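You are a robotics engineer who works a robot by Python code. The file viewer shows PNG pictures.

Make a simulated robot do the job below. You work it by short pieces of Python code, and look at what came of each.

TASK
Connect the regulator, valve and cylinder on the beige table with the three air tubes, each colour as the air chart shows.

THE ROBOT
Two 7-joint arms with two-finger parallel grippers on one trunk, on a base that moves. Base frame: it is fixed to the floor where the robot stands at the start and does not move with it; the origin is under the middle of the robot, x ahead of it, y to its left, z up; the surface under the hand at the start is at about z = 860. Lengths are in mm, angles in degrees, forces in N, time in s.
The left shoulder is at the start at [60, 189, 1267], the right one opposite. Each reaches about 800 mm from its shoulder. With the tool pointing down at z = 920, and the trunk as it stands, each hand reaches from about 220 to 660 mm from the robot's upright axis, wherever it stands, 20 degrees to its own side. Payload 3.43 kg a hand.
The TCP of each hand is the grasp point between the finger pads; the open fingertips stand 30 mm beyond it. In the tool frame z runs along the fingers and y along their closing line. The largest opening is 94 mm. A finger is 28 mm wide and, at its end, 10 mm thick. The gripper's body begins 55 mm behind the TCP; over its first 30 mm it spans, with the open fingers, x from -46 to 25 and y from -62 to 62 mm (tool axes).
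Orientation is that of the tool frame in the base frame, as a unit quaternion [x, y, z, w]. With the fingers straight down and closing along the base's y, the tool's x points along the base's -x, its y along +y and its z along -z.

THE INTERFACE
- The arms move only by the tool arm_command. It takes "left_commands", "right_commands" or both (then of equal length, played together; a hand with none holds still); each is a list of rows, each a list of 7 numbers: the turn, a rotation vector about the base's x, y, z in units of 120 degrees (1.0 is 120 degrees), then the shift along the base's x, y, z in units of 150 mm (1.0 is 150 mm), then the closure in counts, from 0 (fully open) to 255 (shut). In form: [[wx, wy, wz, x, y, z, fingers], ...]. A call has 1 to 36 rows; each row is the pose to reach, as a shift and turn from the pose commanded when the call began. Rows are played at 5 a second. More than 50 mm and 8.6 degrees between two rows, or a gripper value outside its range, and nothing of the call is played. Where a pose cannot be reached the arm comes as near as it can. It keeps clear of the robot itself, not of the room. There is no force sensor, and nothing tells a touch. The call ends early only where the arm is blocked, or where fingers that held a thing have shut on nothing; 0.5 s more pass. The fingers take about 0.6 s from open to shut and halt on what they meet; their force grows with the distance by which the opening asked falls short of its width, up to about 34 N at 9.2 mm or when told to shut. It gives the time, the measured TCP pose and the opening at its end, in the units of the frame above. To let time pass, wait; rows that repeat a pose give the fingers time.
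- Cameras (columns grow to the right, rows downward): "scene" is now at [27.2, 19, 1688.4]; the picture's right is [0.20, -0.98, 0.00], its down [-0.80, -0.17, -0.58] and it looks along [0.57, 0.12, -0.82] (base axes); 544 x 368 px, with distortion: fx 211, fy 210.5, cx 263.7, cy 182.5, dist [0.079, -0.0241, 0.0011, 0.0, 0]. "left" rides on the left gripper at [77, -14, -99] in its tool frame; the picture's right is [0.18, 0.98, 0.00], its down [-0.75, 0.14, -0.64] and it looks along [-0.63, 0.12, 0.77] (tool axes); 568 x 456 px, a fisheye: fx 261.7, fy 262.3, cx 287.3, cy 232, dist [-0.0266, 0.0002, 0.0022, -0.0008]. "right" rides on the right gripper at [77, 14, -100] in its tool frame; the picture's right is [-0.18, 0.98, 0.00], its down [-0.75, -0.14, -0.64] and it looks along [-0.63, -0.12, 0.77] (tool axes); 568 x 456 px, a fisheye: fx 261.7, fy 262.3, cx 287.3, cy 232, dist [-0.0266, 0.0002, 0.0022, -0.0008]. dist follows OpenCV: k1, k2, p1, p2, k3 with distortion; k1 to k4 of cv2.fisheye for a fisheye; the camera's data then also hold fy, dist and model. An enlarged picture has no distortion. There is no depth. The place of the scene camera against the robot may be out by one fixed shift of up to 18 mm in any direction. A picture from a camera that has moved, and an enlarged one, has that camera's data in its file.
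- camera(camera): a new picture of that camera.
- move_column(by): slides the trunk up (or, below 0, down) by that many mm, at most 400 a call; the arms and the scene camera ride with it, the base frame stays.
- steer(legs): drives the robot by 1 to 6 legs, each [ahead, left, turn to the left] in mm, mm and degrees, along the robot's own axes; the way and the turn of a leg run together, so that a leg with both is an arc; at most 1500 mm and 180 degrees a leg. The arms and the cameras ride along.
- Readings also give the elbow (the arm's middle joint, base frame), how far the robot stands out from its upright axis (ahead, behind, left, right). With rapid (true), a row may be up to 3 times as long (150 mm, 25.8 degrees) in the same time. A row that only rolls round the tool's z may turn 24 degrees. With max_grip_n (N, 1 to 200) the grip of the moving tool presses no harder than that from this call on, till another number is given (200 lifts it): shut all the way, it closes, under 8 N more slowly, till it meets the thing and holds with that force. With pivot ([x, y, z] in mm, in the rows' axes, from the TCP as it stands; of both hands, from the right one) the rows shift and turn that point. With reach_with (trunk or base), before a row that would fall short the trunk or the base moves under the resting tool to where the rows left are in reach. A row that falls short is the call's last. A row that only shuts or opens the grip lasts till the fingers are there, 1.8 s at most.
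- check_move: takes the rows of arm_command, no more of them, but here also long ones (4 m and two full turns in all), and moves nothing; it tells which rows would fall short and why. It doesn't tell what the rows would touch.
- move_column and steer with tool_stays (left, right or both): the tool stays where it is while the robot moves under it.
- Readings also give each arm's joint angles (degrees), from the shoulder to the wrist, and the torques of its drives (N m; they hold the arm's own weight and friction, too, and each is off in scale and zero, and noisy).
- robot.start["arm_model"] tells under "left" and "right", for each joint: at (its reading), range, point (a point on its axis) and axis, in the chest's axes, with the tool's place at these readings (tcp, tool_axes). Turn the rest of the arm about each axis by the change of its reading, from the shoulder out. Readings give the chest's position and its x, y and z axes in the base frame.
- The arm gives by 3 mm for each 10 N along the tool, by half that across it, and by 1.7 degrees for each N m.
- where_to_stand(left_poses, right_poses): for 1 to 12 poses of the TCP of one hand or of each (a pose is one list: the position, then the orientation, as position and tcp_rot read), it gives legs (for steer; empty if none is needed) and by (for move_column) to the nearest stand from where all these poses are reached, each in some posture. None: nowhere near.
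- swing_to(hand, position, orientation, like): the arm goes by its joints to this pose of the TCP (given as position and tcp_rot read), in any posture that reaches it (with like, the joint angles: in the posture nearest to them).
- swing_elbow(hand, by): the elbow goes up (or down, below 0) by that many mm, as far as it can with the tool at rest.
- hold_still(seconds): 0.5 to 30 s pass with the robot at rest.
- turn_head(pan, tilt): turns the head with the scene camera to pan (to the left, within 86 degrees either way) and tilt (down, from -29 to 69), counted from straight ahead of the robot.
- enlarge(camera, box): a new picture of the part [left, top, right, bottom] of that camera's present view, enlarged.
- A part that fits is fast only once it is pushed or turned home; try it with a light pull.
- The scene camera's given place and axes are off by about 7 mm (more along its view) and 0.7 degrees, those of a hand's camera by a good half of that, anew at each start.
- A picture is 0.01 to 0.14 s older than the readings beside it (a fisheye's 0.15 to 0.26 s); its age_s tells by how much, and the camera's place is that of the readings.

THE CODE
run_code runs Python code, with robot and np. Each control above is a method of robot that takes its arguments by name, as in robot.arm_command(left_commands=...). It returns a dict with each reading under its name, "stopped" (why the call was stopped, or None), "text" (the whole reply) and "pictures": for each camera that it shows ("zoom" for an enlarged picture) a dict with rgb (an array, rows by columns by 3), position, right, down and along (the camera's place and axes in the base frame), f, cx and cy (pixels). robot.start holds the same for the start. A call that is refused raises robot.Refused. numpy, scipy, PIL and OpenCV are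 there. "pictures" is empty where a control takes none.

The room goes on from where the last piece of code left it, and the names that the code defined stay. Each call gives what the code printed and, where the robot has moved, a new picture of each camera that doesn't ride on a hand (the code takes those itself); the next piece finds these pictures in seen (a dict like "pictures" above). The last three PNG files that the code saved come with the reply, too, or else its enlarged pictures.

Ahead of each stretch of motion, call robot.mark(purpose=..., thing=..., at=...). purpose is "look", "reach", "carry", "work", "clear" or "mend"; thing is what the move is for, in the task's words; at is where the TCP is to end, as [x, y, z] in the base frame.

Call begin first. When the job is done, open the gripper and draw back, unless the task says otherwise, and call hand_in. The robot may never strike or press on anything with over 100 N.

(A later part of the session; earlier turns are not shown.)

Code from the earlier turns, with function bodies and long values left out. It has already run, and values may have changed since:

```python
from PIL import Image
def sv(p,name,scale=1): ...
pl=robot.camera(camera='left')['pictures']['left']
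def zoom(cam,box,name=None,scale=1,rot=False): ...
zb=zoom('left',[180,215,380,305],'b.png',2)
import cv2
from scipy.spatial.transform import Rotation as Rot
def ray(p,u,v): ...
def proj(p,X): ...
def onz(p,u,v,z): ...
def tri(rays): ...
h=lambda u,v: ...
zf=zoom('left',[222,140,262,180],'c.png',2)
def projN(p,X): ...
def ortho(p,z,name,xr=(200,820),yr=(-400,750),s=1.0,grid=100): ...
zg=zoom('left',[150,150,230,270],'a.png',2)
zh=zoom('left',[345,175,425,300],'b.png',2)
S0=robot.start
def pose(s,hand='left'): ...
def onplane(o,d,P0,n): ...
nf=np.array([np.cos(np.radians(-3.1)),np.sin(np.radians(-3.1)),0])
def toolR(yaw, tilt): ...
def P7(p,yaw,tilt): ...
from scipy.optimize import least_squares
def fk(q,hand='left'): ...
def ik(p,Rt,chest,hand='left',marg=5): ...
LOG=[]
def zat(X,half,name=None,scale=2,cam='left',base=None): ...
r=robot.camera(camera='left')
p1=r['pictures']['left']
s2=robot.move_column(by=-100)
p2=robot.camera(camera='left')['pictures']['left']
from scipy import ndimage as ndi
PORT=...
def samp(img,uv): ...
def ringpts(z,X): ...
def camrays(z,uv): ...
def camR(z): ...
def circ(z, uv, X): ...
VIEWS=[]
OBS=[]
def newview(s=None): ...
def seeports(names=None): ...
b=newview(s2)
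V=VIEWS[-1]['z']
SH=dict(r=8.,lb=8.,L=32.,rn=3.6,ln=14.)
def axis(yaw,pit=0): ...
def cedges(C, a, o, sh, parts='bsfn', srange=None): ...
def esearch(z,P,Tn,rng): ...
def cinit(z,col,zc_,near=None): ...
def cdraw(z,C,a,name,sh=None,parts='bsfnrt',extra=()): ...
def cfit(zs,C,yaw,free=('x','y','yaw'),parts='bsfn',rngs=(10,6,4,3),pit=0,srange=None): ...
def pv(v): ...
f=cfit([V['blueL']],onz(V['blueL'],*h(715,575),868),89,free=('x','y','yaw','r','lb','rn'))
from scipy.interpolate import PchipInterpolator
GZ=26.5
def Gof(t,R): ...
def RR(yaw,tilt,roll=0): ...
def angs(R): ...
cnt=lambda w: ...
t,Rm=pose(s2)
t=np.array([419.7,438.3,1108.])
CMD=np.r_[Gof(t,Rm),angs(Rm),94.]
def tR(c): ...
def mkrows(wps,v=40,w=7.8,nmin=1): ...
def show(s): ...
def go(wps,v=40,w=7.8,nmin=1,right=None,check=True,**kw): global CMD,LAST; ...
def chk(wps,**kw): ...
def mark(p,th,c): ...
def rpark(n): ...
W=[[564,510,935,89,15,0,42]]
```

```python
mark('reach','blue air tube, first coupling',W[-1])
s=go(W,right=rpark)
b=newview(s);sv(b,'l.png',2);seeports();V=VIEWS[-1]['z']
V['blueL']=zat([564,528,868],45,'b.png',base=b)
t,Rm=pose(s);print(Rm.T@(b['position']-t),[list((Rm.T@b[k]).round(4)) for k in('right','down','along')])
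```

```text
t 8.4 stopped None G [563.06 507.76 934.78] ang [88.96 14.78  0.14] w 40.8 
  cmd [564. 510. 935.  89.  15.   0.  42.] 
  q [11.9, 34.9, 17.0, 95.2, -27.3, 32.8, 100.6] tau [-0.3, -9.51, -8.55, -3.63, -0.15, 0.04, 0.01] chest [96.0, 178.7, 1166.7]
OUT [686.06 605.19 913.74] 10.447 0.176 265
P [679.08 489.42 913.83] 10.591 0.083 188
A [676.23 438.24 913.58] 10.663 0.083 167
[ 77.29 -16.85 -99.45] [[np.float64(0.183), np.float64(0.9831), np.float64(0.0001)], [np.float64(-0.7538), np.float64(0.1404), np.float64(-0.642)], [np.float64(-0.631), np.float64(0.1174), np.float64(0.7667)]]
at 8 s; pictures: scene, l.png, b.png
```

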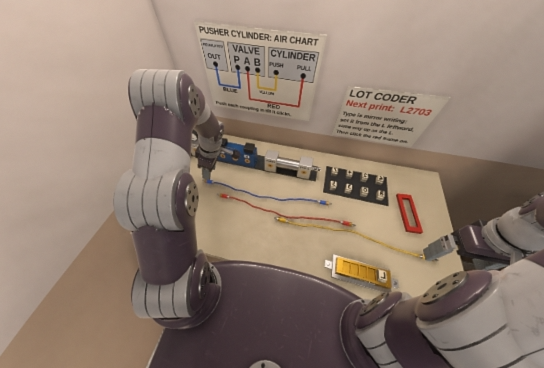

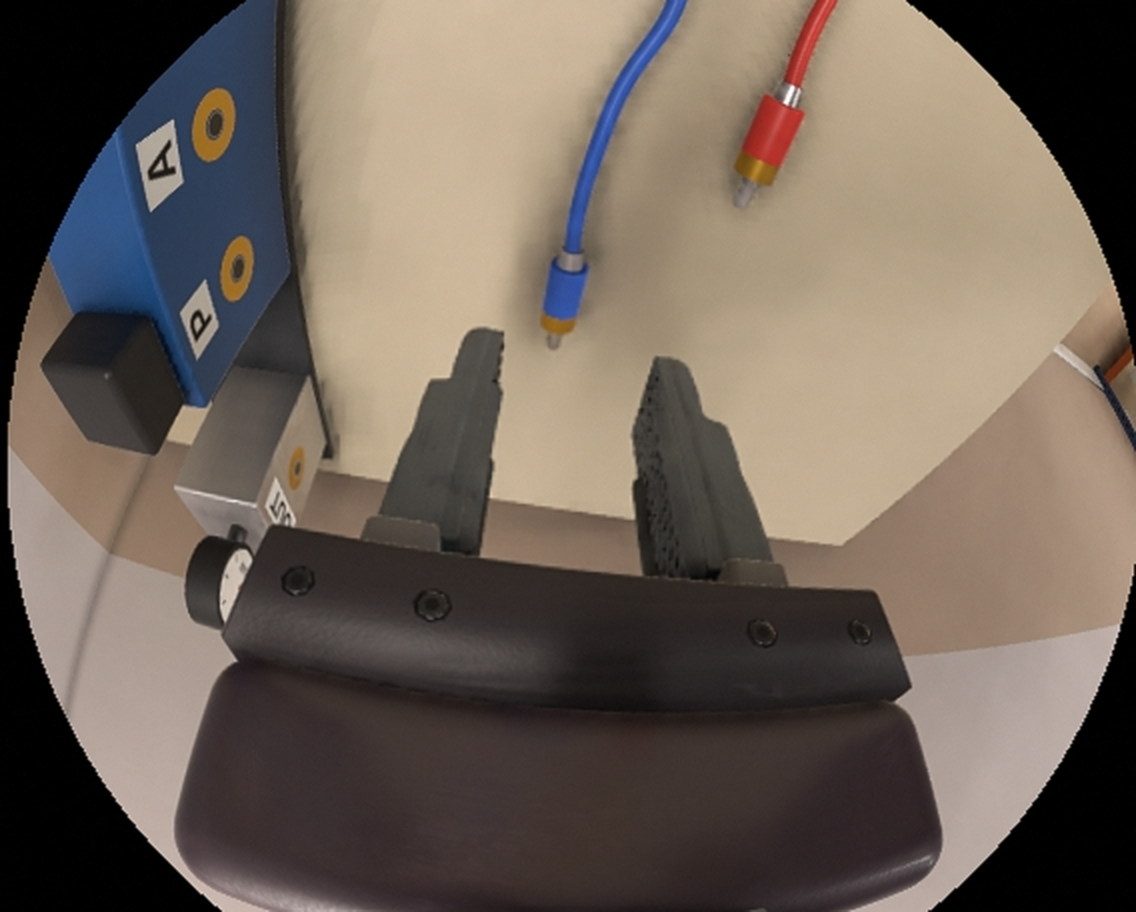

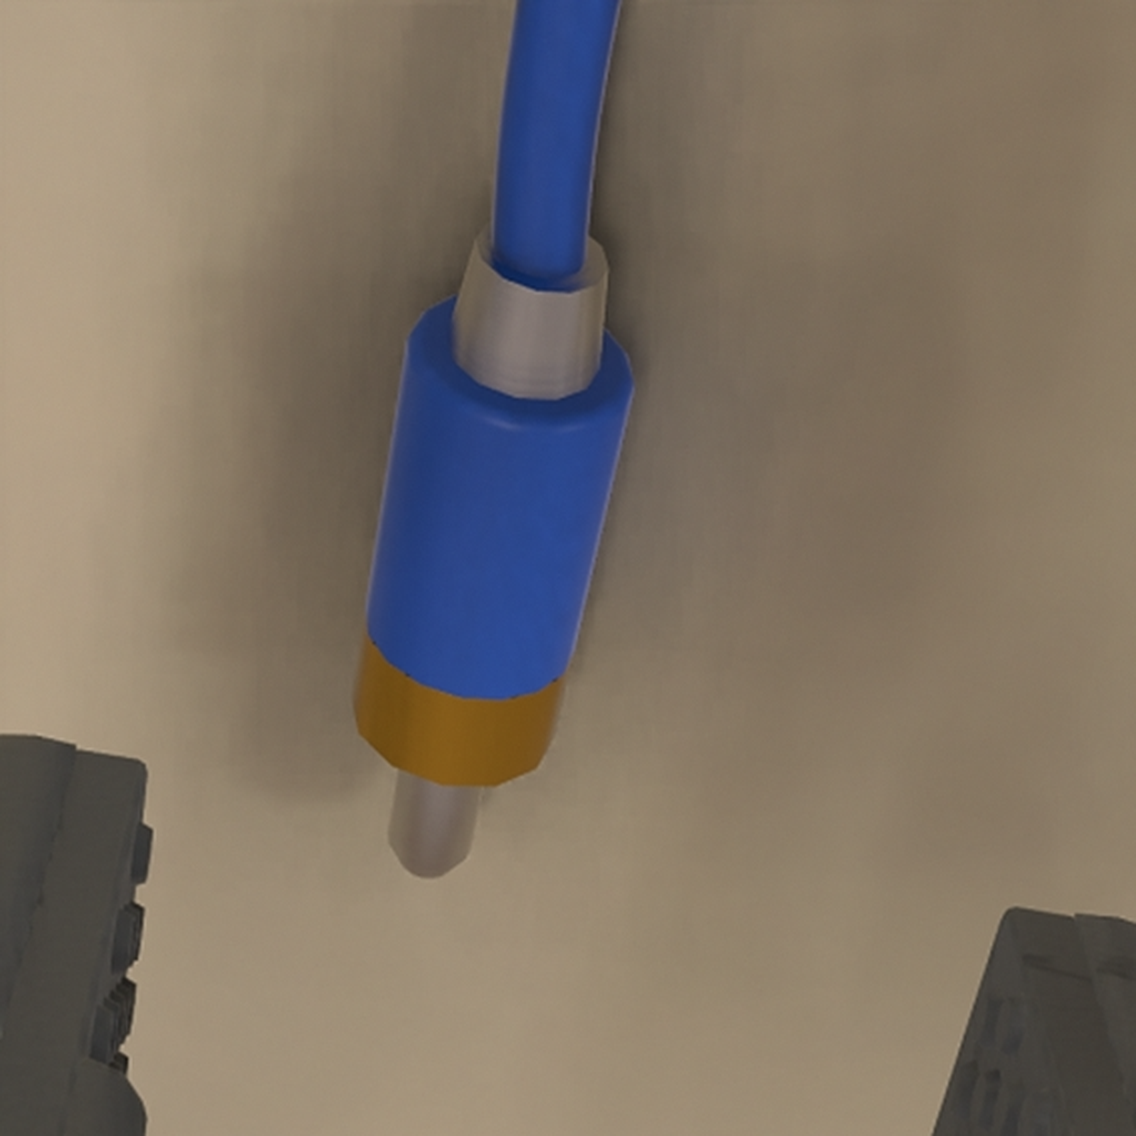

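```python
V['redL']=zat([507,444,874],45,base=b)
def addc(vi,z,name,C0,yaw,parts='bsfn',draw=None,free=('x','y','yaw','r')):
    g=cfit([z],np.array(C0,float),yaw,parts=parts,rngs=(14,8,5,3),free=free);pv(g)
    d=g['C']-z['position'];L=np.linalg.norm(d)
    OBS[:]=[o for o in OBS if not(o['v']==vi and o['n']==name)]
    OBS.append(dict(v=vi,n=name,d=camR(z).T@d/L,k=None,kc=g['r']/L));CP.setdefault(name,g['C'])
    if draw:cdraw(z,g['C'],axis(g['yaw']),draw,g)
    return g
CP={}
addc(0,zh,'redL',[509.1,456.7,868],87,'bs');addc(0,zf,'yelL',[453.8,212.5,868],86)
V1=VIEWS[1]['z']
addc(1,V1['blueL'],'blueL',[563.7,536.1,868],89);addc(1,V1['redL'],'redL',[509.4,453.8,868],87);addc(1,V1['yelL'],'yelL',[453.4,214,868],86)
addc(2,V['blueL'],'blueL',onz(V['blueL'],*h(455,715),875),89,draw='a.png')
addc(2,V['redL'],'redL',cinit(V['redL'],'red',875)+axis(87)*18.6,87,draw='b.png')
FC=[(camrays(z,np.array([h(*uv)]))[0],sx,sy,w) for z,uv,sx,sy,w in[(zg,(744,148),1,-1,94.1),(zg,(755,520),-1,-1,94.1),(zh,(402,137),1,1,94.1),(zh,(262,440),-1,1,94.1),(V['blueL'],(147,762),1,-1,40.8),(V['blueL'],(1007,905),1,1,40.8)]]
def mount():
    ts=[];Rs=[]
    for v in VIEWS:
        t,R=pose(v['s']);ts.append(R.T@(v['b']['position']-t));Rs.append(R.T@camR(v['b']))
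    return np.mean(ts,0),Rot.from_matrix(Rs).mean().as_matrix()
rv=lambda x:Rot.from_rotvec(np.radians(x)).as_matrix()
def BA(verbose=True):
    global CAL,nf
    Mt,MR=mount();pn=list(PORT);cn=list(CP);nv=len(VIEWS);CR=[camR(v['b']) for v in VIEWS]
    def un(x):
        d=dict(dt=x[0:3],dr=x[3:6],x0=x[6],ang=x[7],zp=x[8],rr=x[9],zc=x[10],rc=x[11],fo=x[12:15],fw=x[15],fb=x[16]);i=17
        n=axis(d['ang']);ey=np.cross([0,0,1],n);d['X']={}
        for k in pn:d['X'][k]=np.array([d['x0'],435,d['zp']])+ey*x[i];i+=1
        for k in cn:d['X'][k]=np.array([x[i],x[i+1],d['zc']]);i+=2
        d['e']=x[i:].reshape(nv,6)
        d['o']=[VIEWS[j]['b']['position']+CR[j]@d['dt']+d['e'][j,:3] for j in range(nv)];Rd=rv(d['dr'])
        d['R']=[rv(d['e'][j,3:])@CR[j]@Rd for j in range(nv)]
        d['Mt']=Mt+MR@d['dt'];d['MR']=MR@Rd
        return d
    def res(x):
        d=un(x);r=[d['dt']/3,d['dr']/.35,d['fo']/1.5,[(d['fw']-13.8)/.4,(d['fb']-.6)/.4]]
        for j in range(nv):r+=[d['e'][j,:3]/(np.array([3,3,.6]) if j==0 else .6),d['e'][j,3:]/(np.array([.07,.07,.3]) if j==0 else .07)]
        for o in OBS:
            c=d['R'][o['v']].T@(d['X'][o['n']]-d['o'][o['v']]);L=np.linalg.norm(c);r.append((c/L-o['d'])/(.0003+.1/L))
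            if o.get('k'):r.append([(o['k']*L-d['rr'])/.06])
            if o.get('kc'):r.append([(o['kc']*L-d['rc'])/.12])
        for dd,sx,sy,w in FC:
            c=d['MR'].T@(np.array([sx*d['fw'],sy*(w/2+d['fb']),30])+d['fo']-d['Mt']);r.append((c/np.linalg.norm(c)-dd)/.002)
        return np.concatenate(r)
    x0=np.r_[np.zeros(6),676,-3.1,910,11,875,7.2,0,0,0,13.8,.6,[PORT[k][1]-435 for k in pn],np.concatenate([CP[k][:2] for k in cn]),np.zeros(6*nv)]
    r=least_squares(res,x0,loss='soft_l1',f_scale=2);d=un(r.x);sd=np.sqrt(np.diag(np.linalg.pinv(r.jac.T@r.jac)));d['gMt']=Mt;d['gMR']=MR
    CAL=d;nf=axis(d['ang'])
    for k in pn:PORT[k]=d['X'][k]
    for k in cn:CP[k]=d['X'][k]
    print('rms',np.sqrt(np.mean(r.fun**2)).round(2),'max',abs(r.fun).max().round(1));print('dt,dr,x0,ang,zp,rr,zc,rc,fo,fw,fb\n',r.x[:17],'\n',sd[:17])
    if verbose:print(d['X']);print(d['e'][-6:]);print('mount',Mt,d['Mt'])
BA()
```

```text
{'x': 509.31, 'y': 456.77, 'z': 868.0, 'yaw': 86.44, 'pit': 0.0, 'r': 7.21, 'lb': 7.84, 'L': 29.4, 'rn': 3.12, 'ln': 13.7, 'res': 0.23}
{'x': 453.8, 'y': 212.51, 'z': 868.0, 'yaw': 86.15, 'pit': 0.0, 'r': 7.47, 'lb': 7.84, 'L': 29.4, 'rn': 3.12, 'ln': 13.7, 'res': 0.23}
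{'x': 563.73, 'y': 536.12, 'z': 868.0, 'yaw': 89.0, 'pit': 0.0, 'r': 7.34, 'lb': 7.84, 'L': 29.4, 'rn': 3.12, 'ln': 13.7, 'res': 0.21}
{'x': 509.37, 'y': 453.8, 'z': 868.0, 'yaw': 87.13, 'pit': 0.0, 'r': 7.31, 'lb': 7.84, 'L': 29.4, 'rn': 3.12, 'ln': 13.7, 'res': 0.24}
{'x': 453.55, 'y': 214.08, 'z': 868.0, 'yaw': 86.07, 'pit': 0.0, 'r': 7.48, 'lb': 7.84, 'L': 29.4, 'rn': 3.12, 'ln': 13.7, 'res': 0.4}
{'x': 570.88, 'y': 533.24, 'z': 875.0, 'yaw': 88.9, 'pit': 0.0, 'r': 6.94, 'lb': 7.84, 'L': 29.4, 'rn': 3.12, 'ln': 13.7, 'res': 0.4}
{'x': 518.33, 'y': 453.93, 'z': 875.0, 'yaw': 86.96, 'pit': 0.0, 'r': 7.02, 'lb': 7.84, 'L': 29.4, 'rn': 3.12, 'ln': 13.7, 'res': 0.36}
rms 1.64 max 16.2
dt,dr,x0,ang,zp,rr,zc,rc,fo,fw,fb
 [  1.77   0.52   0.35  -0.3    0.17   0.29 680.1   -3.59 903.93  11.44
 867.58   7.37  -0.62   0.05   0.04  13.81   0.7 ] 
 [0.96 1.31 1.3  0.11 0.14 0.13 1.43 0.18 1.92 0.07 1.98 0.06 1.   0.86
 1.34 0.17 0.26]
{'OUT': array([691.83, 621.83, 903.93]), 'P': array([683.98, 496.81, 903.93]), 'A': array([680.52, 441.72, 903.93]), 'B': array([677.08, 386.78, 903.93]), 'PUSH': array([670.8 , 286.8 , 903.93]), 'PULL': array([662.05, 147.33, 903.93]), 'redL': array([512.22, 457.79, 867.58]), 'yelL': array([455.3 , 217.32, 867.58]), 'blueL': array([567.46, 540.66, 867.58])}
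[[-1.47 -0.1  -0.27  0.01 -0.07  0.1 ]
 [ 0.18 -0.04  0.54 -0.02  0.02  0.05]
 [-0.12  0.05 -0.23 -0.03  0.04 -0.05]]
mount [ 77.13 -16.32 -98.47] [ 76.84 -14.46 -98.53]
at 8 s; pictures: a.png, b.png
```

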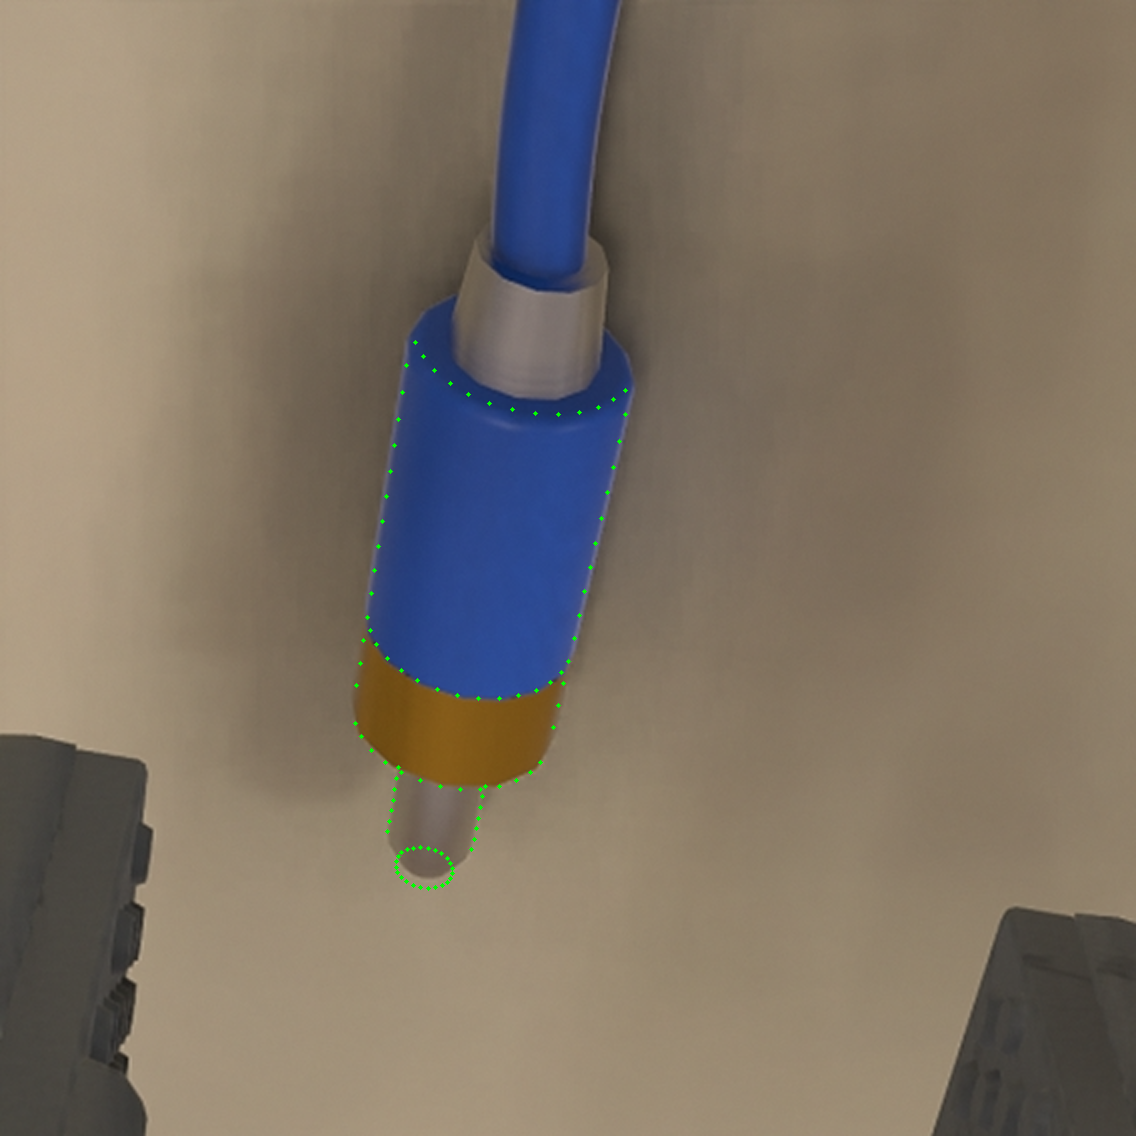

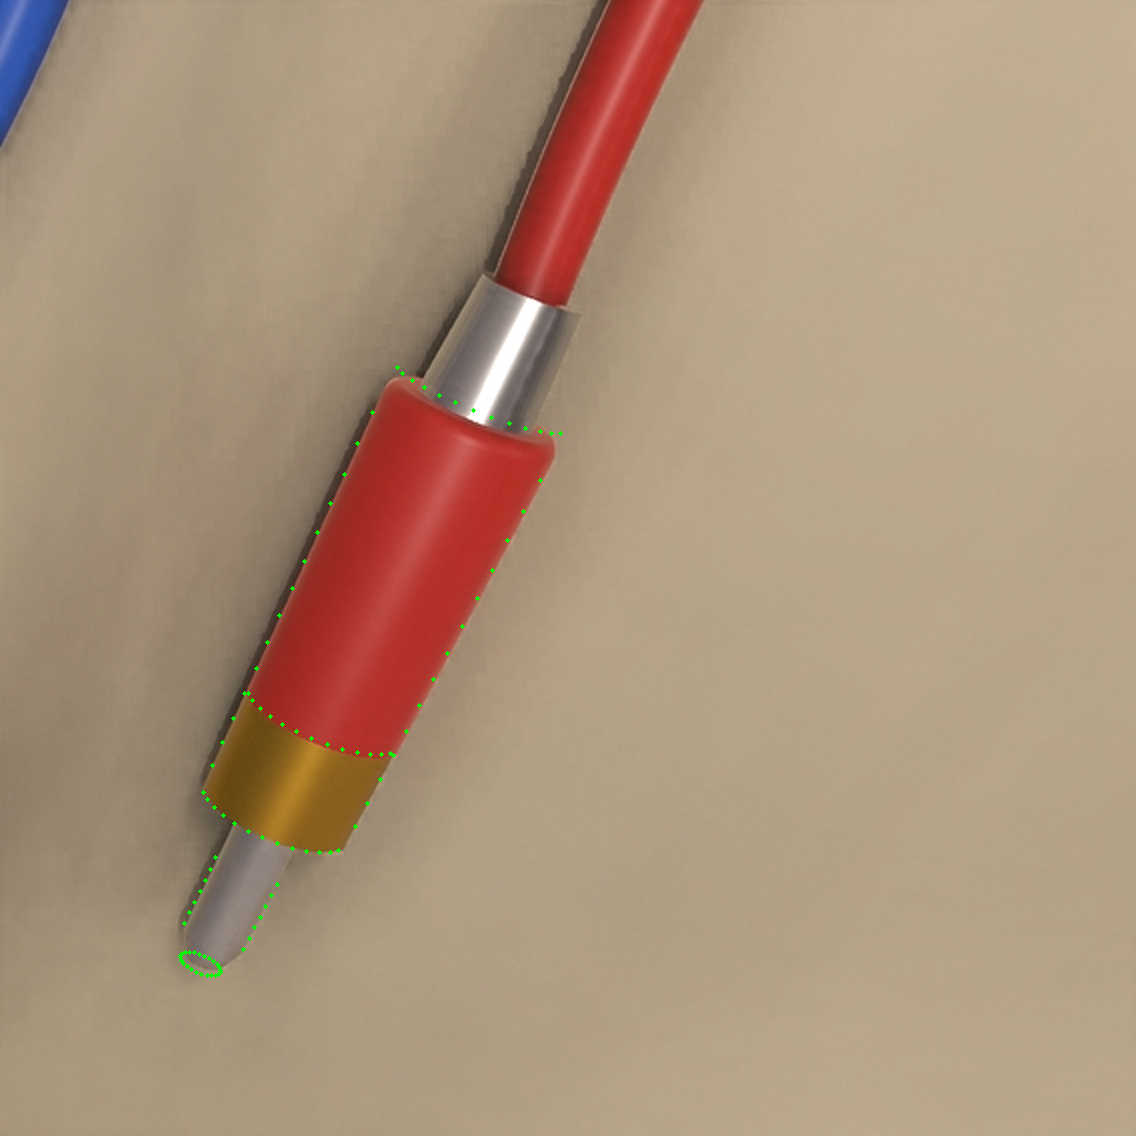

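```python
def resid(v0=0):
    d=CAL
    for o in OBS:
        if o['v']<v0:continue
        c=d['R'][o['v']].T@(d['X'][o['n']]-d['o'][o['v']]);L=np.linalg.norm(c)
        print(o['v'],o['n'],round(L),c-o['d']*L,round((o.get('k') or o.get('kc') or 0)*L,3))
resid()
sv(V['OUT'],'a.png',2);sv(V['A'],'b.png',2)
zga=zat([705,620,972],35,'c.png',base=b)
```

```text
0 PULL 587 [ 0.02 -0.1   0.01] 0.0
0 A 624 [ 0.03  0.23 -0.04] 0.0
0 P 646 [ 0.19  0.28 -0.1 ] 0.0
0 PUSH 587 [-0.01  0.05 -0.01] 0.0
0 B 607 [ 0.14  0.17 -0.04] 0.0
1 OUT 503 [ 0.18 -0.07 -0.04] 11.425
1 P 462 [ 0.05 -0.06  0.01] 11.476
1 A 454 [-0.11 -0.07 -0.  ] 11.476
1 B 453 [-0.1  -0.07 -0.01] 11.488
1 PULL 520 [ 0.02 -0.09  0.02] 11.482
2 OUT 282 [ 0.03 -0.1   0.02] 11.264
2 P 196 [-0.02 -0.07 -0.05] 11.398
2 A 174 [-0.03  0.04  0.  ] 11.441
0 redL 555 [-4.33 -0.93  1.2 ] 7.233
0 yelL 487 [ 0.33 -0.09  0.02] 7.485
1 blueL 424 [ 0.06  0.1  -0.  ] 7.394
1 redL 381 [0.15 0.12 0.03] 7.356
1 yelL 413 [-0.25  0.15 -0.1 ] 7.486
2 blueL 220 [ 0.04 -0.04 -0.01] 7.275
2 redL 190 [-0.02  0.13  0.09] 7.369
at 8 s; pictures: a.png, b.png, c.png
```

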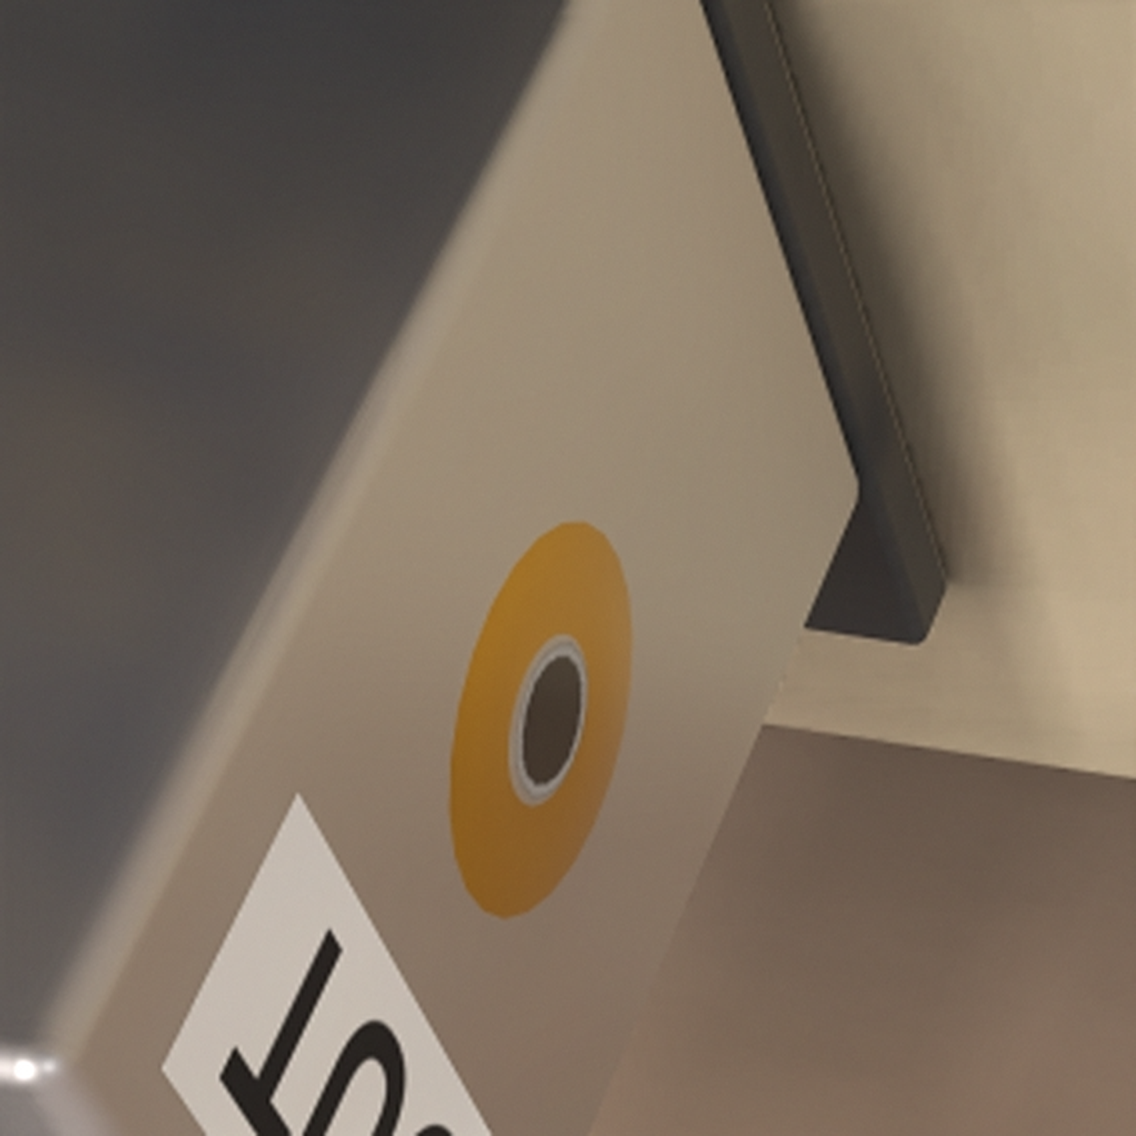

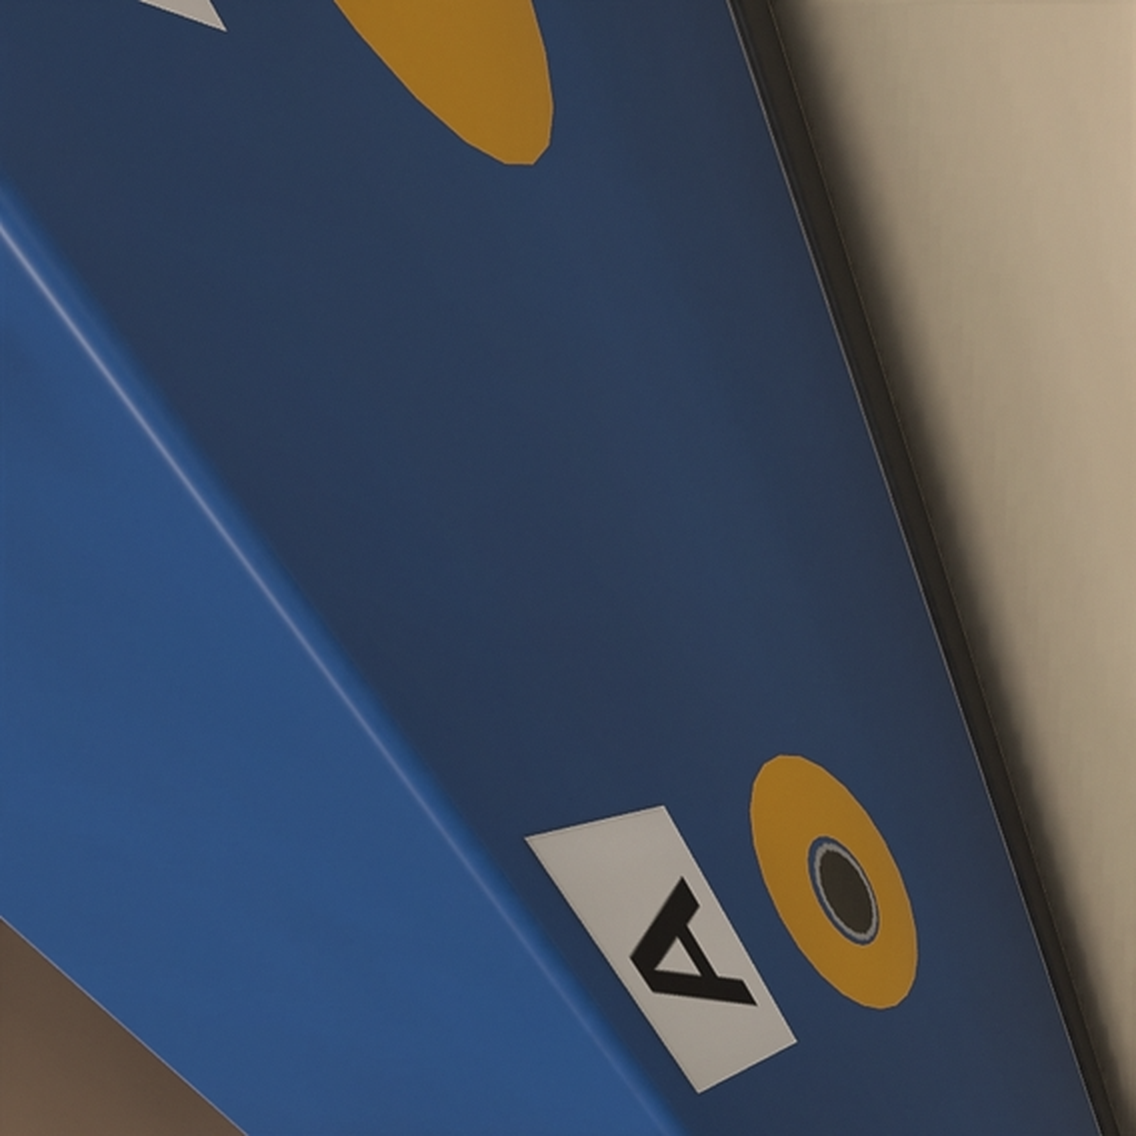

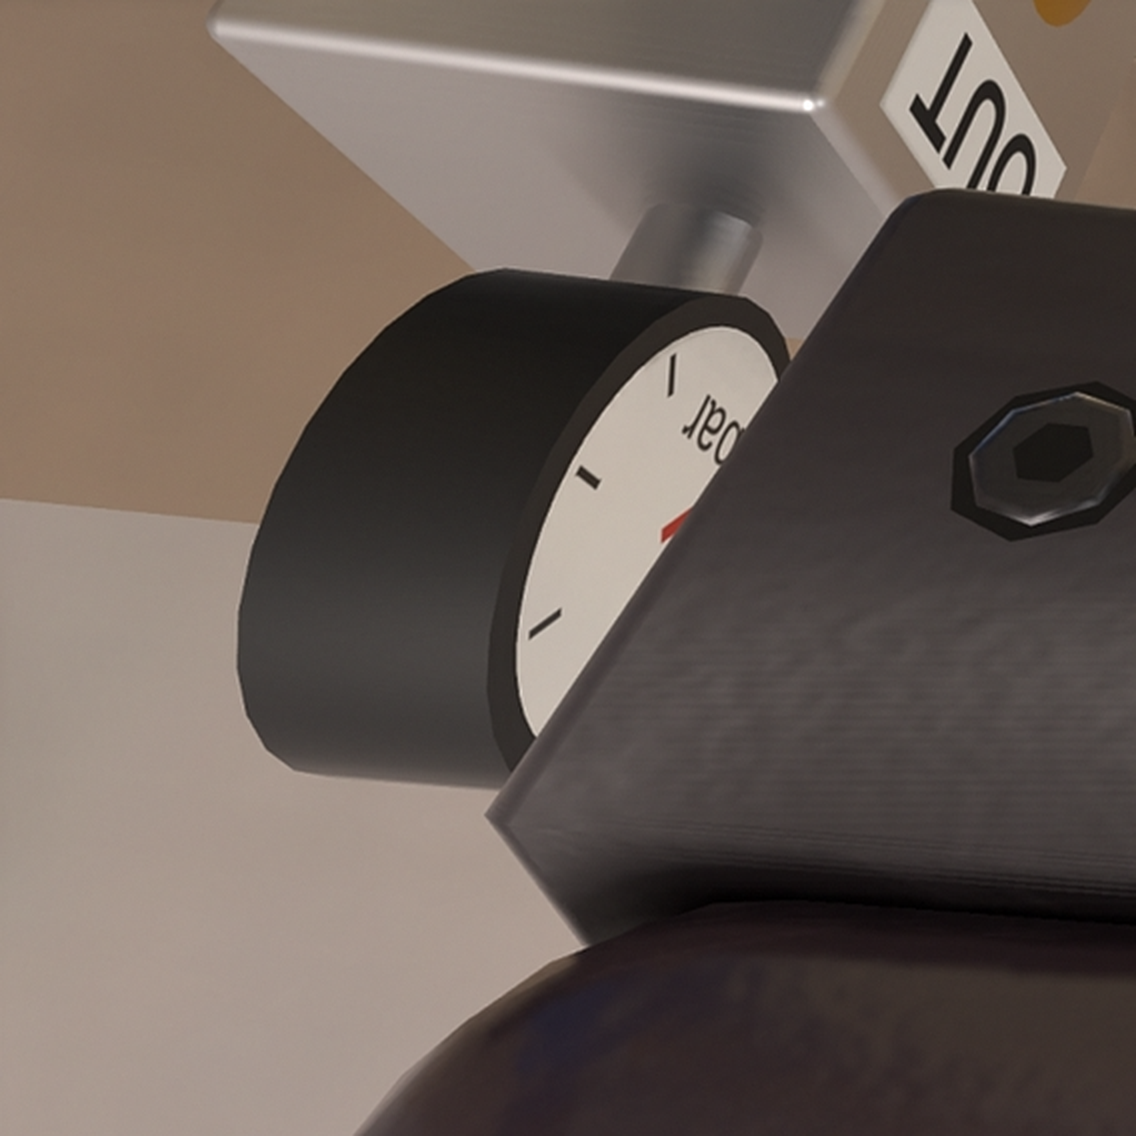

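```python
OBS[:]=[o for o in OBS if not(o['v']==0 and o['n']=='redL')]
for o in OBS:
    if o['v']==2 and o['n']=='OUT':o['k']=None
BA()
def true(z,vi=-1):
    q=dict(z);R=CAL['R'][vi];q.update(position=CAL['o'][vi],right=R[:,0],down=R[:,1],along=R[:,2]);return q
def tool(vi=-1):
    R=CAL['R'][vi]@CAL['MR'].T;return CAL['o'][vi]-R@CAL['Mt']+R@CAL['fo'],R
t,R=tool();print('G',Gof(t,R),angs(R),CMD)
ey=np.cross([0,0,1],nf);loc=lambda X,n:np.array([(X-PORT[n])@nf,(X-PORT[n])@np.cross([0,0,1],nf),X[2]-PORT[n][2]])
g=onplane(*ray(true(zga),*h(662,535)),PORT['OUT'],ey);print(loc(g,'OUT'),loc(onplane(*ray(true(zga),*h(505,755)),g,nf),'OUT'))
```

```text
rms 0.3 max 1.0
dt,dr,x0,ang,zp,rr,zc,rc,fo,fw,fb
 [  1.89   0.76   0.57  -0.27   0.19   0.27 679.45  -3.59 904.56  11.42
 867.9    7.38  -0.82   0.26   0.04  13.8    0.68] 
 [0.96 1.32 1.3  0.11 0.14 0.13 1.42 0.18 1.93 0.06 1.99 0.06 1.01 0.86
 1.35 0.17 0.26]
{'OUT': array([691.14, 621.44, 904.56]), 'P': array([683.33, 496.88, 904.56]), 'A': array([679.89, 441.97, 904.56]), 'B': array([676.46, 387.26, 904.56]), 'PUSH': array([670.21, 287.66, 904.56]), 'PULL': array([661.49, 148.49, 904.56]), 'redL': array([512.17, 457.74, 867.9 ]), 'yelL': array([455.4 , 218.35, 867.9 ]), 'blueL': array([567.27, 540.67, 867.9 ])}
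[[-0.96  1.44  0.08  0.01 -0.01 -0.03]
 [ 0.2  -0.1   0.12 -0.   -0.02  0.03]
 [-0.16  0.04 -0.21 -0.02  0.01 -0.03]]
mount [ 77.13 -16.32 -98.47] [ 76.54 -14.29 -98.52]
G [563.4  508.36 935.8 ] [88.87 14.87  0.1 ] [564. 510. 935.  89.  15.   0.  42.]
[10.54 -0.   69.93] [10.54 -6.96 90.85]
at 8 s; pictures: none, as the robot has not moved
```

```python
SH.update(r=7.38,lb=7.95,L=29.8,rn=3.14,ln=13.9)
W=[[567.4,523.5,890,89,15,0,38],[567.5,524.3,868.8,89,15,0,34]]
mark('reach','blue air tube, first coupling',W[-1])
s=go(W,v=25)
b=newview(s);sv(b,'l.png',2);seeports();V=VIEWS[-1]['z']
V['blueL']=zat(CP['blueL']-axis(89)*10,55,base=b);V['redL']=zat(CP['redL']-axis(87)*10,55,base=b)
def pred(z,X):
    # where X (fitted frame) appears by the picture's given pose, at the same height
    R=camR(z);c=(R@rv(CAL['dr'])).T@(X-z['position']-R@CAL['dt']);return z['position']+R@c
addc(3,V['blueL'],'blueL',pred(V['blueL'],CP['blueL']),89,draw='a.png')
addc(3,V['redL'],'redL',pred(V['redL'],CP['redL']),87,draw='b.png')
BA();resid(3);t,R=tool();print('G',Gof(t,R),angs(R),'corner',t+R@[13.8,0,30])
```

```text
t 9.8 stopped None G [567.26 520.87 869.58] ang [89.04 14.79  0.13] w 34.0 
  cmd [567.5 524.3 868.8  89.   15.    0.   34. ] 
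  q [13.5, 43.4, 20.7, 89.3, -33.1, 26.9, 105.6] tau [-0.66, -10.68, -8.66, -3.09, -0.22, -0.03, 0.05] chest [96.3, 178.8, 1166.7]
OUT not seen
P [683.16 494.19 901.66] 11.302 0.047 148
{'x': 569.16, 'y': 540.99, 'z': 867.14, 'yaw': 89.64, 'pit': 0.0, 'r': 7.04, 'lb': 7.95, 'L': 29.8, 'rn': 3.14, 'ln': 13.9, 'res': 0.64}
{'x': 516.53, 'y': 456.4, 'z': 867.1, 'yaw': 87.14, 'pit': 0.0, 'r': 7.12, 'lb': 7.95, 'L': 29.8, 'rn': 3.14, 'ln': 13.9, 'res': 0.38}
rms 1.56 max 15.9
dt,dr,x0,ang,zp,rr,zc,rc,fo,fw,fb
 [  1.6    1.3    0.3   -0.02   0.25   0.31 680.71  -3.57 900.84  11.54
 865.43   7.39  -0.24   0.58   0.08  13.78   0.72] 
 [0.94 1.3  1.28 0.12 0.14 0.13 1.32 0.18 1.88 0.06 1.93 0.06 0.95 0.83
 1.35 0.17 0.26]
{'OUT': array([692.44, 623.28, 900.84]), 'P': array([684.61, 497.58, 900.84]), 'A': array([681.16, 442.33, 900.84]), 'B': array([677.73, 387.2 , 900.84]), 'PUSH': array([671.48, 286.93, 900.84]), 'PULL': array([662.74, 146.73, 900.84]), 'redL': array([511.74, 458.06, 865.43]), 'yelL': array([454.76, 217.17, 865.43]), 'blueL': array([567.02, 541.52, 865.43])}
[[-1.14  0.45  0.32  0.   -0.04 -0.02]
 [ 0.2  -0.01 -0.06  0.01  0.01  0.06]
 [-0.33  0.37 -2.21  0.04  0.11 -0.13]
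 [ 0.17 -0.38  1.09 -0.08 -0.08  0.05]]
mount [ 77.42 -15.9  -98.37] [ 76.55 -14.11 -98.97]
3 P 153 [-0.08  0.48  0.02] 11.689
3 blueL 167 [-0.04 -2.39 -0.15] 7.143
3 redL 133 [ 0.12  0.06 -0.04] 7.394
G [565.43 519.74 869.92] [89.17 14.67  0.06] corner [565.25 507.28 863.04]
at 10 s; pictures: scene, l.png, a.png, b.png
```

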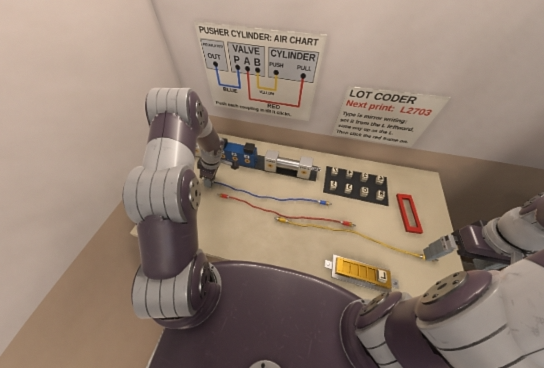

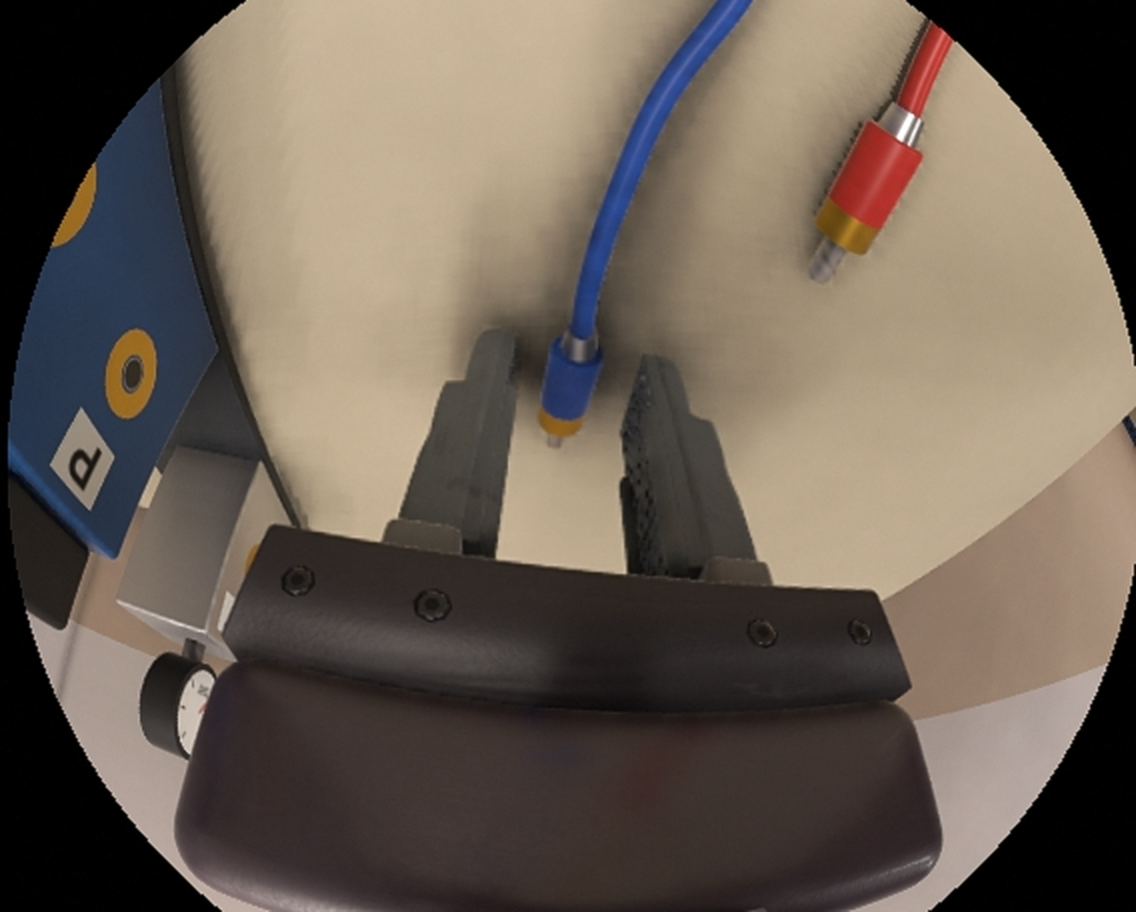

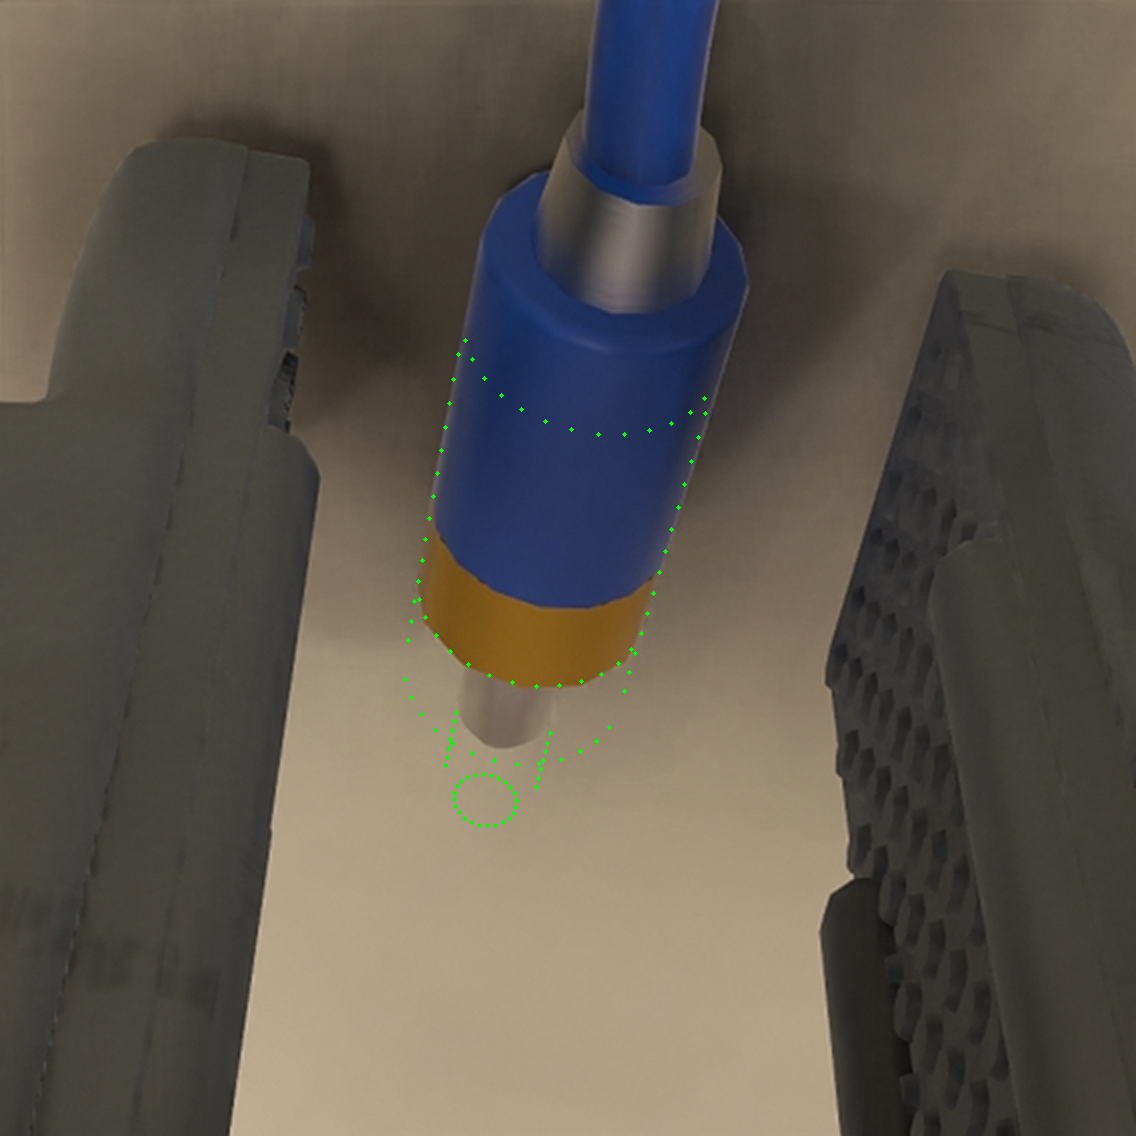

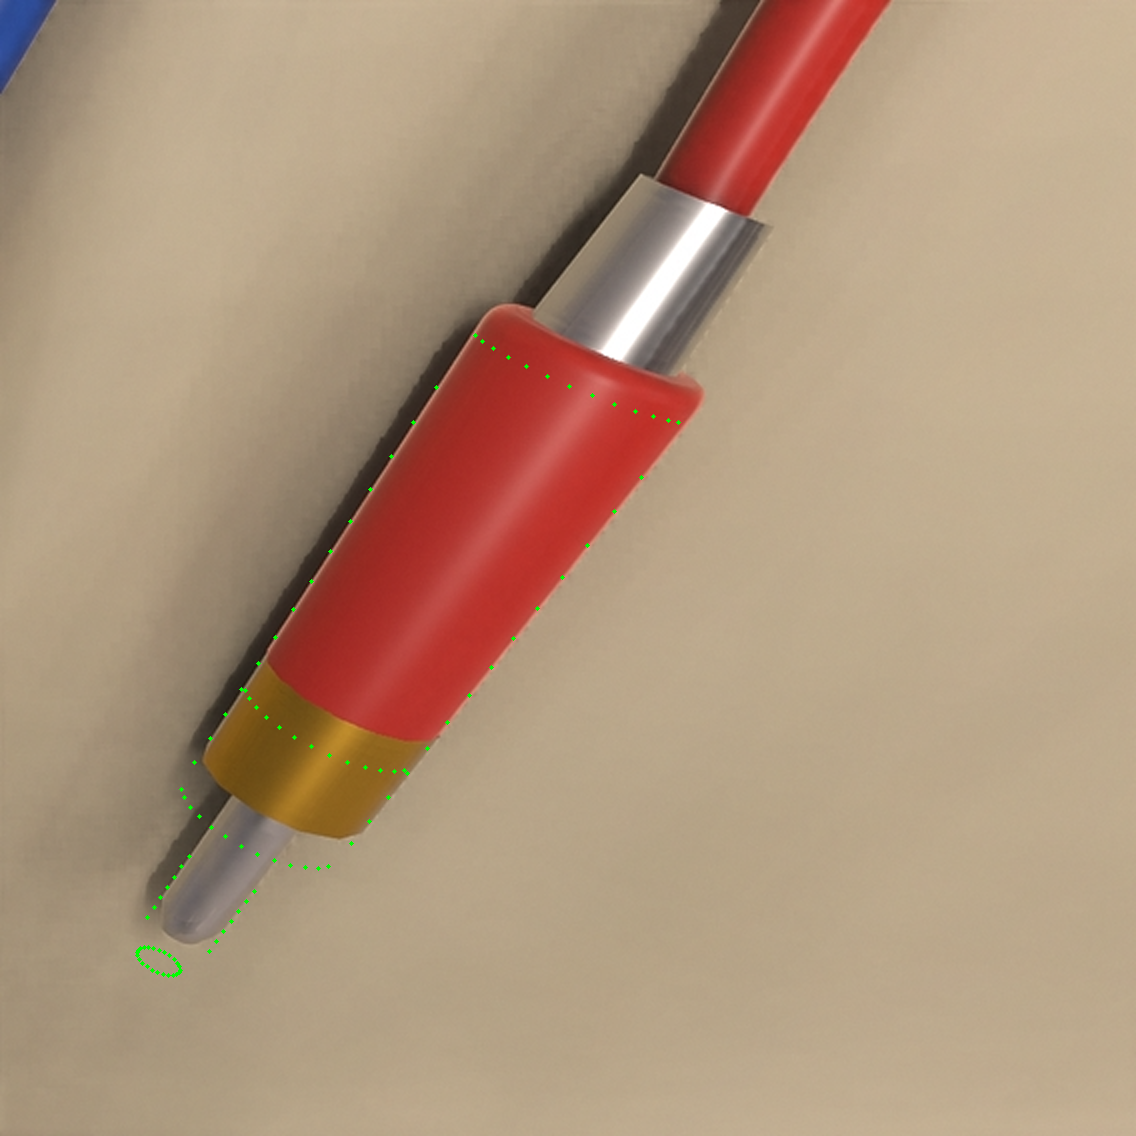

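```python
def escore(z,P,Tn):
    if '_g3' not in z: z['_g3']=cv2.GaussianBlur(np.asarray(z['rgb']).astype('float32'),(0,0),2.0)
    uv=projN(z,P);t=projN(z,P+.1*Tn)-uv;t/=np.linalg.norm(t,axis=1)[:,None];n=np.c_[-t[:,1],t[:,0]]
    a,b_=samp(z['_g3'],uv+3*n),samp(z['_g3'],uv-3*n)
    f=lambda p:np.concatenate([p*.6,p/(p.sum(-1,keepdims=True)+10)*500],-1)
    return np.minimum(np.linalg.norm(f(a)-f(b_),axis=1),70).mean()
def coarse(z,C,yaw,parts='bsf',sr=10,lr=4,yr=0,srange=None,pit=0):
    best=None
    for y in np.arange(yaw-yr,yaw+yr+.1,3):
        a=axis(y,pit);l=axis(y+90);P,Tn=cedges(C,a,z['position'],SH,parts,srange)
        for ds in np.arange(-sr,sr+.1,.5):
            for dl in np.arange(-lr,lr+.1,.5):
                sc=escore(z,P+a*ds+l*dl,Tn)
                if best is None or sc>best[0]:best=(sc,C+a*ds+l*dl,y)
    return best[1],best[2]
def addc2(vi,z,name,C0,yaw,draw=None,yr=0,**k):
    C,y=coarse(z,np.array(C0,float),yaw,yr=yr)
    return addc(vi,z,name,C,y,draw=draw,**k)
addc2(3,V['blueL'],'blueL',pred(V['blueL'],CP['blueL']),89,draw='a.png')
addc2(3,V['redL'],'redL',pred(V['redL'],CP['redL']),87,draw='b.png')
import inspect
PS=.9
def BA(verbose=True):
    global CAL,nf
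    Mt,MR=mount();pn=list(PORT);cn=list(CP);nv=len(VIEWS);CR=np.array([camR(v['b']) for v in VIEWS]);CO=np.array([v['b']['position'] for v in VIEWS])
    def un(x):
        d=dict(dt=x[0:3],dr=x[3:6],x0=x[6],ang=x[7],zp=x[8],rr=x[9],zc=x[10],rc=x[11],fo=x[12:15],fw=x[15],fb=x[16]);i=17
        n=axis(d['ang']);ey=np.array([-n[1],n[0],0]);d['X']={}
        for k in pn:d['X'][k]=np.array([d['x0'],435,d['zp']])+ey*x[i];i+=1
        for k in cn:d['X'][k]=np.array([x[i],x[i+1],d['zc']]);i+=2
        d['e']=x[i:].reshape(nv,6);Rd=rv(d['dr'])
        d['o']=CO+CR@d['dt']+d['e'][:,:3];d['R']=rv(d['e'][:,3:])@CR@Rd
        d['Mt']=Mt+MR@d['dt'];d['MR']=MR@Rd
        return d
    sg=np.tile([PS,PS,PS,.07,.07,.07],(nv,1));sg[0]=[3,3,PS,.07,.07,.3]
    def res(x):
        d=un(x);r=[d['dt']/3,d['dr']/.35,d['fo']/1.,[(d['fw']-13.8)/.4,(d['fb']-.6)/.4],(d['e']/sg).ravel()]
        for o in OBS:
            c=d['R'][o['v']].T@(d['X'][o['n']]-d['o'][o['v']]);L=np.sqrt(c@c);r.append((c/L-o['d'])/(.0003+.1/L))
            if o.get('k'):r.append([(o['k']*L-d['rr'])/.05])
            if o.get('kc'):r.append([(o['kc']*L-d['rc'])/.12])
        for dd,sx,sy,w in FC:
            c=d['MR'].T@(np.array([sx*d['fw'],sy*(w/2+d['fb']),30])+d['fo']-d['Mt']);r.append((c/np.linalg.norm(c)-dd)/.002)
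        return np.concatenate(r)
    x0=np.r_[CAL['dt'],CAL['dr'],CAL['x0'],CAL['ang'],CAL['zp'],11.45,CAL['zc'],7.38,0,0,0,13.8,.6,[PORT[k][1]-435 for k in pn],np.concatenate([CP[k][:2] for k in cn]),np.zeros(6*nv)]
    r=least_squares(res,x0);r=least_squares(res,r.x,loss='soft_l1',f_scale=2,max_nfev=15);d=un(r.x);sd=np.sqrt(np.diag(np.linalg.pinv(r.jac.T@r.jac)));d['gMt']=Mt;d['gMR']=MR
    CAL=d;nf=axis(d['ang'])
    for k in pn:PORT[k]=d['X'][k]
    for k in cn:CP[k]=d['X'][k]
    print('rms',np.sqrt(np.mean(r.fun**2)).round(2),'max',abs(r.fun).max().round(1));print('dt,dr,x0,ang,zp,rr,zc,rc,fo,fw,fb\n',r.x[:17])
    if verbose:print(sd[:17]);print(d['X']);print(d['e'][-6:]);print('mount',Mt,d['Mt'])
    t,R=tool();print('G',Gof(t,R),angs(R),'G-CMD',np.r_[Gof(t,R),angs(R)]-CMD[:6])
np.set_printoptions(linewidth=200)
BA();resid(2);t,R=tool();print('corner',t+R@[13.8,0,30])
```

```text
{'x': 568.98, 'y': 536.1, 'z': 864.65, 'yaw': 89.13, 'pit': 0.0, 'r': 7.24, 'lb': 7.95, 'L': 29.8, 'rn': 3.14, 'ln': 13.9, 'res': 0.5}
{'x': 514.62, 'y': 454.95, 'z': 864.2, 'yaw': 87.06, 'pit': 0.0, 'r': 7.31, 'lb': 7.95, 'L': 29.8, 'rn': 3.14, 'ln': 13.9, 'res': 0.24}
rms 0.45 max 2.3
dt,dr,x0,ang,zp,rr,zc,rc,fo,fw,fb
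 [  0.8    0.17  -0.26  -0.31   0.19   0.26 680.95  -3.57 902.33  11.5  865.01   7.44   0.07  -0.46   0.07  13.83   0.75]
[0.87 0.98 1.14 0.1  0.14 0.13 1.36 0.18 1.76 0.06 1.84 0.06 0.8  0.76 0.95 0.17 0.26]
{'OUT': array([692.58, 621.61, 902.33]), 'P': array([684.77, 496.29, 902.33]), 'A': array([681.32, 440.95, 902.33]), 'B': array([677.89, 385.84, 902.33]), 'PUSH': array([671.64, 285.52, 902.33]), 'PULL': array([662.91, 145.37, 902.33]), 'redL': array([512.56, 456.79, 865.01]), 'yelL': array([455.46, 215.51, 865.01]), 'blueL': array([568.04, 540.36, 865.01])}
[[-2.05 -0.03  0.24  0.01 -0.01 -0.  ]
 [-0.02 -0.1  -0.34 -0.01  0.    0.04]
 [-0.59 -0.47 -1.78 -0.05 -0.02  0.01]
 [ 0.83  0.59  2.07  0.04  0.03 -0.05]]
mount [ 77.42 -15.9  -98.37] [ 77.61 -15.12 -98.68]
G [567.12 520.62 871.07] [89.07 14.79  0.17] G-CMD [-0.38 -3.68  2.27  0.07 -0.21  0.17]
2 OUT 283 [-0.04 -0.02 -0.02] 0.0
2 P 197 [0.02 0.04 0.03] 11.425
2 A 174 [0.03 0.04 0.07] 11.461
2 blueL 221 [-0.02 -0.14 -0.04] 7.32
2 redL 191 [-0.02 -0.01  0.  ] 7.413
3 P 151 [-0.01 -0.1  -0.04] 11.518
3 blueL 167 [-0.    0.12  0.01] 7.434
3 redL 134 [0.   0.03 0.01] 7.462
corner [566.9  508.17 864.16]
at 10 s; pictures: a.png, b.png
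```

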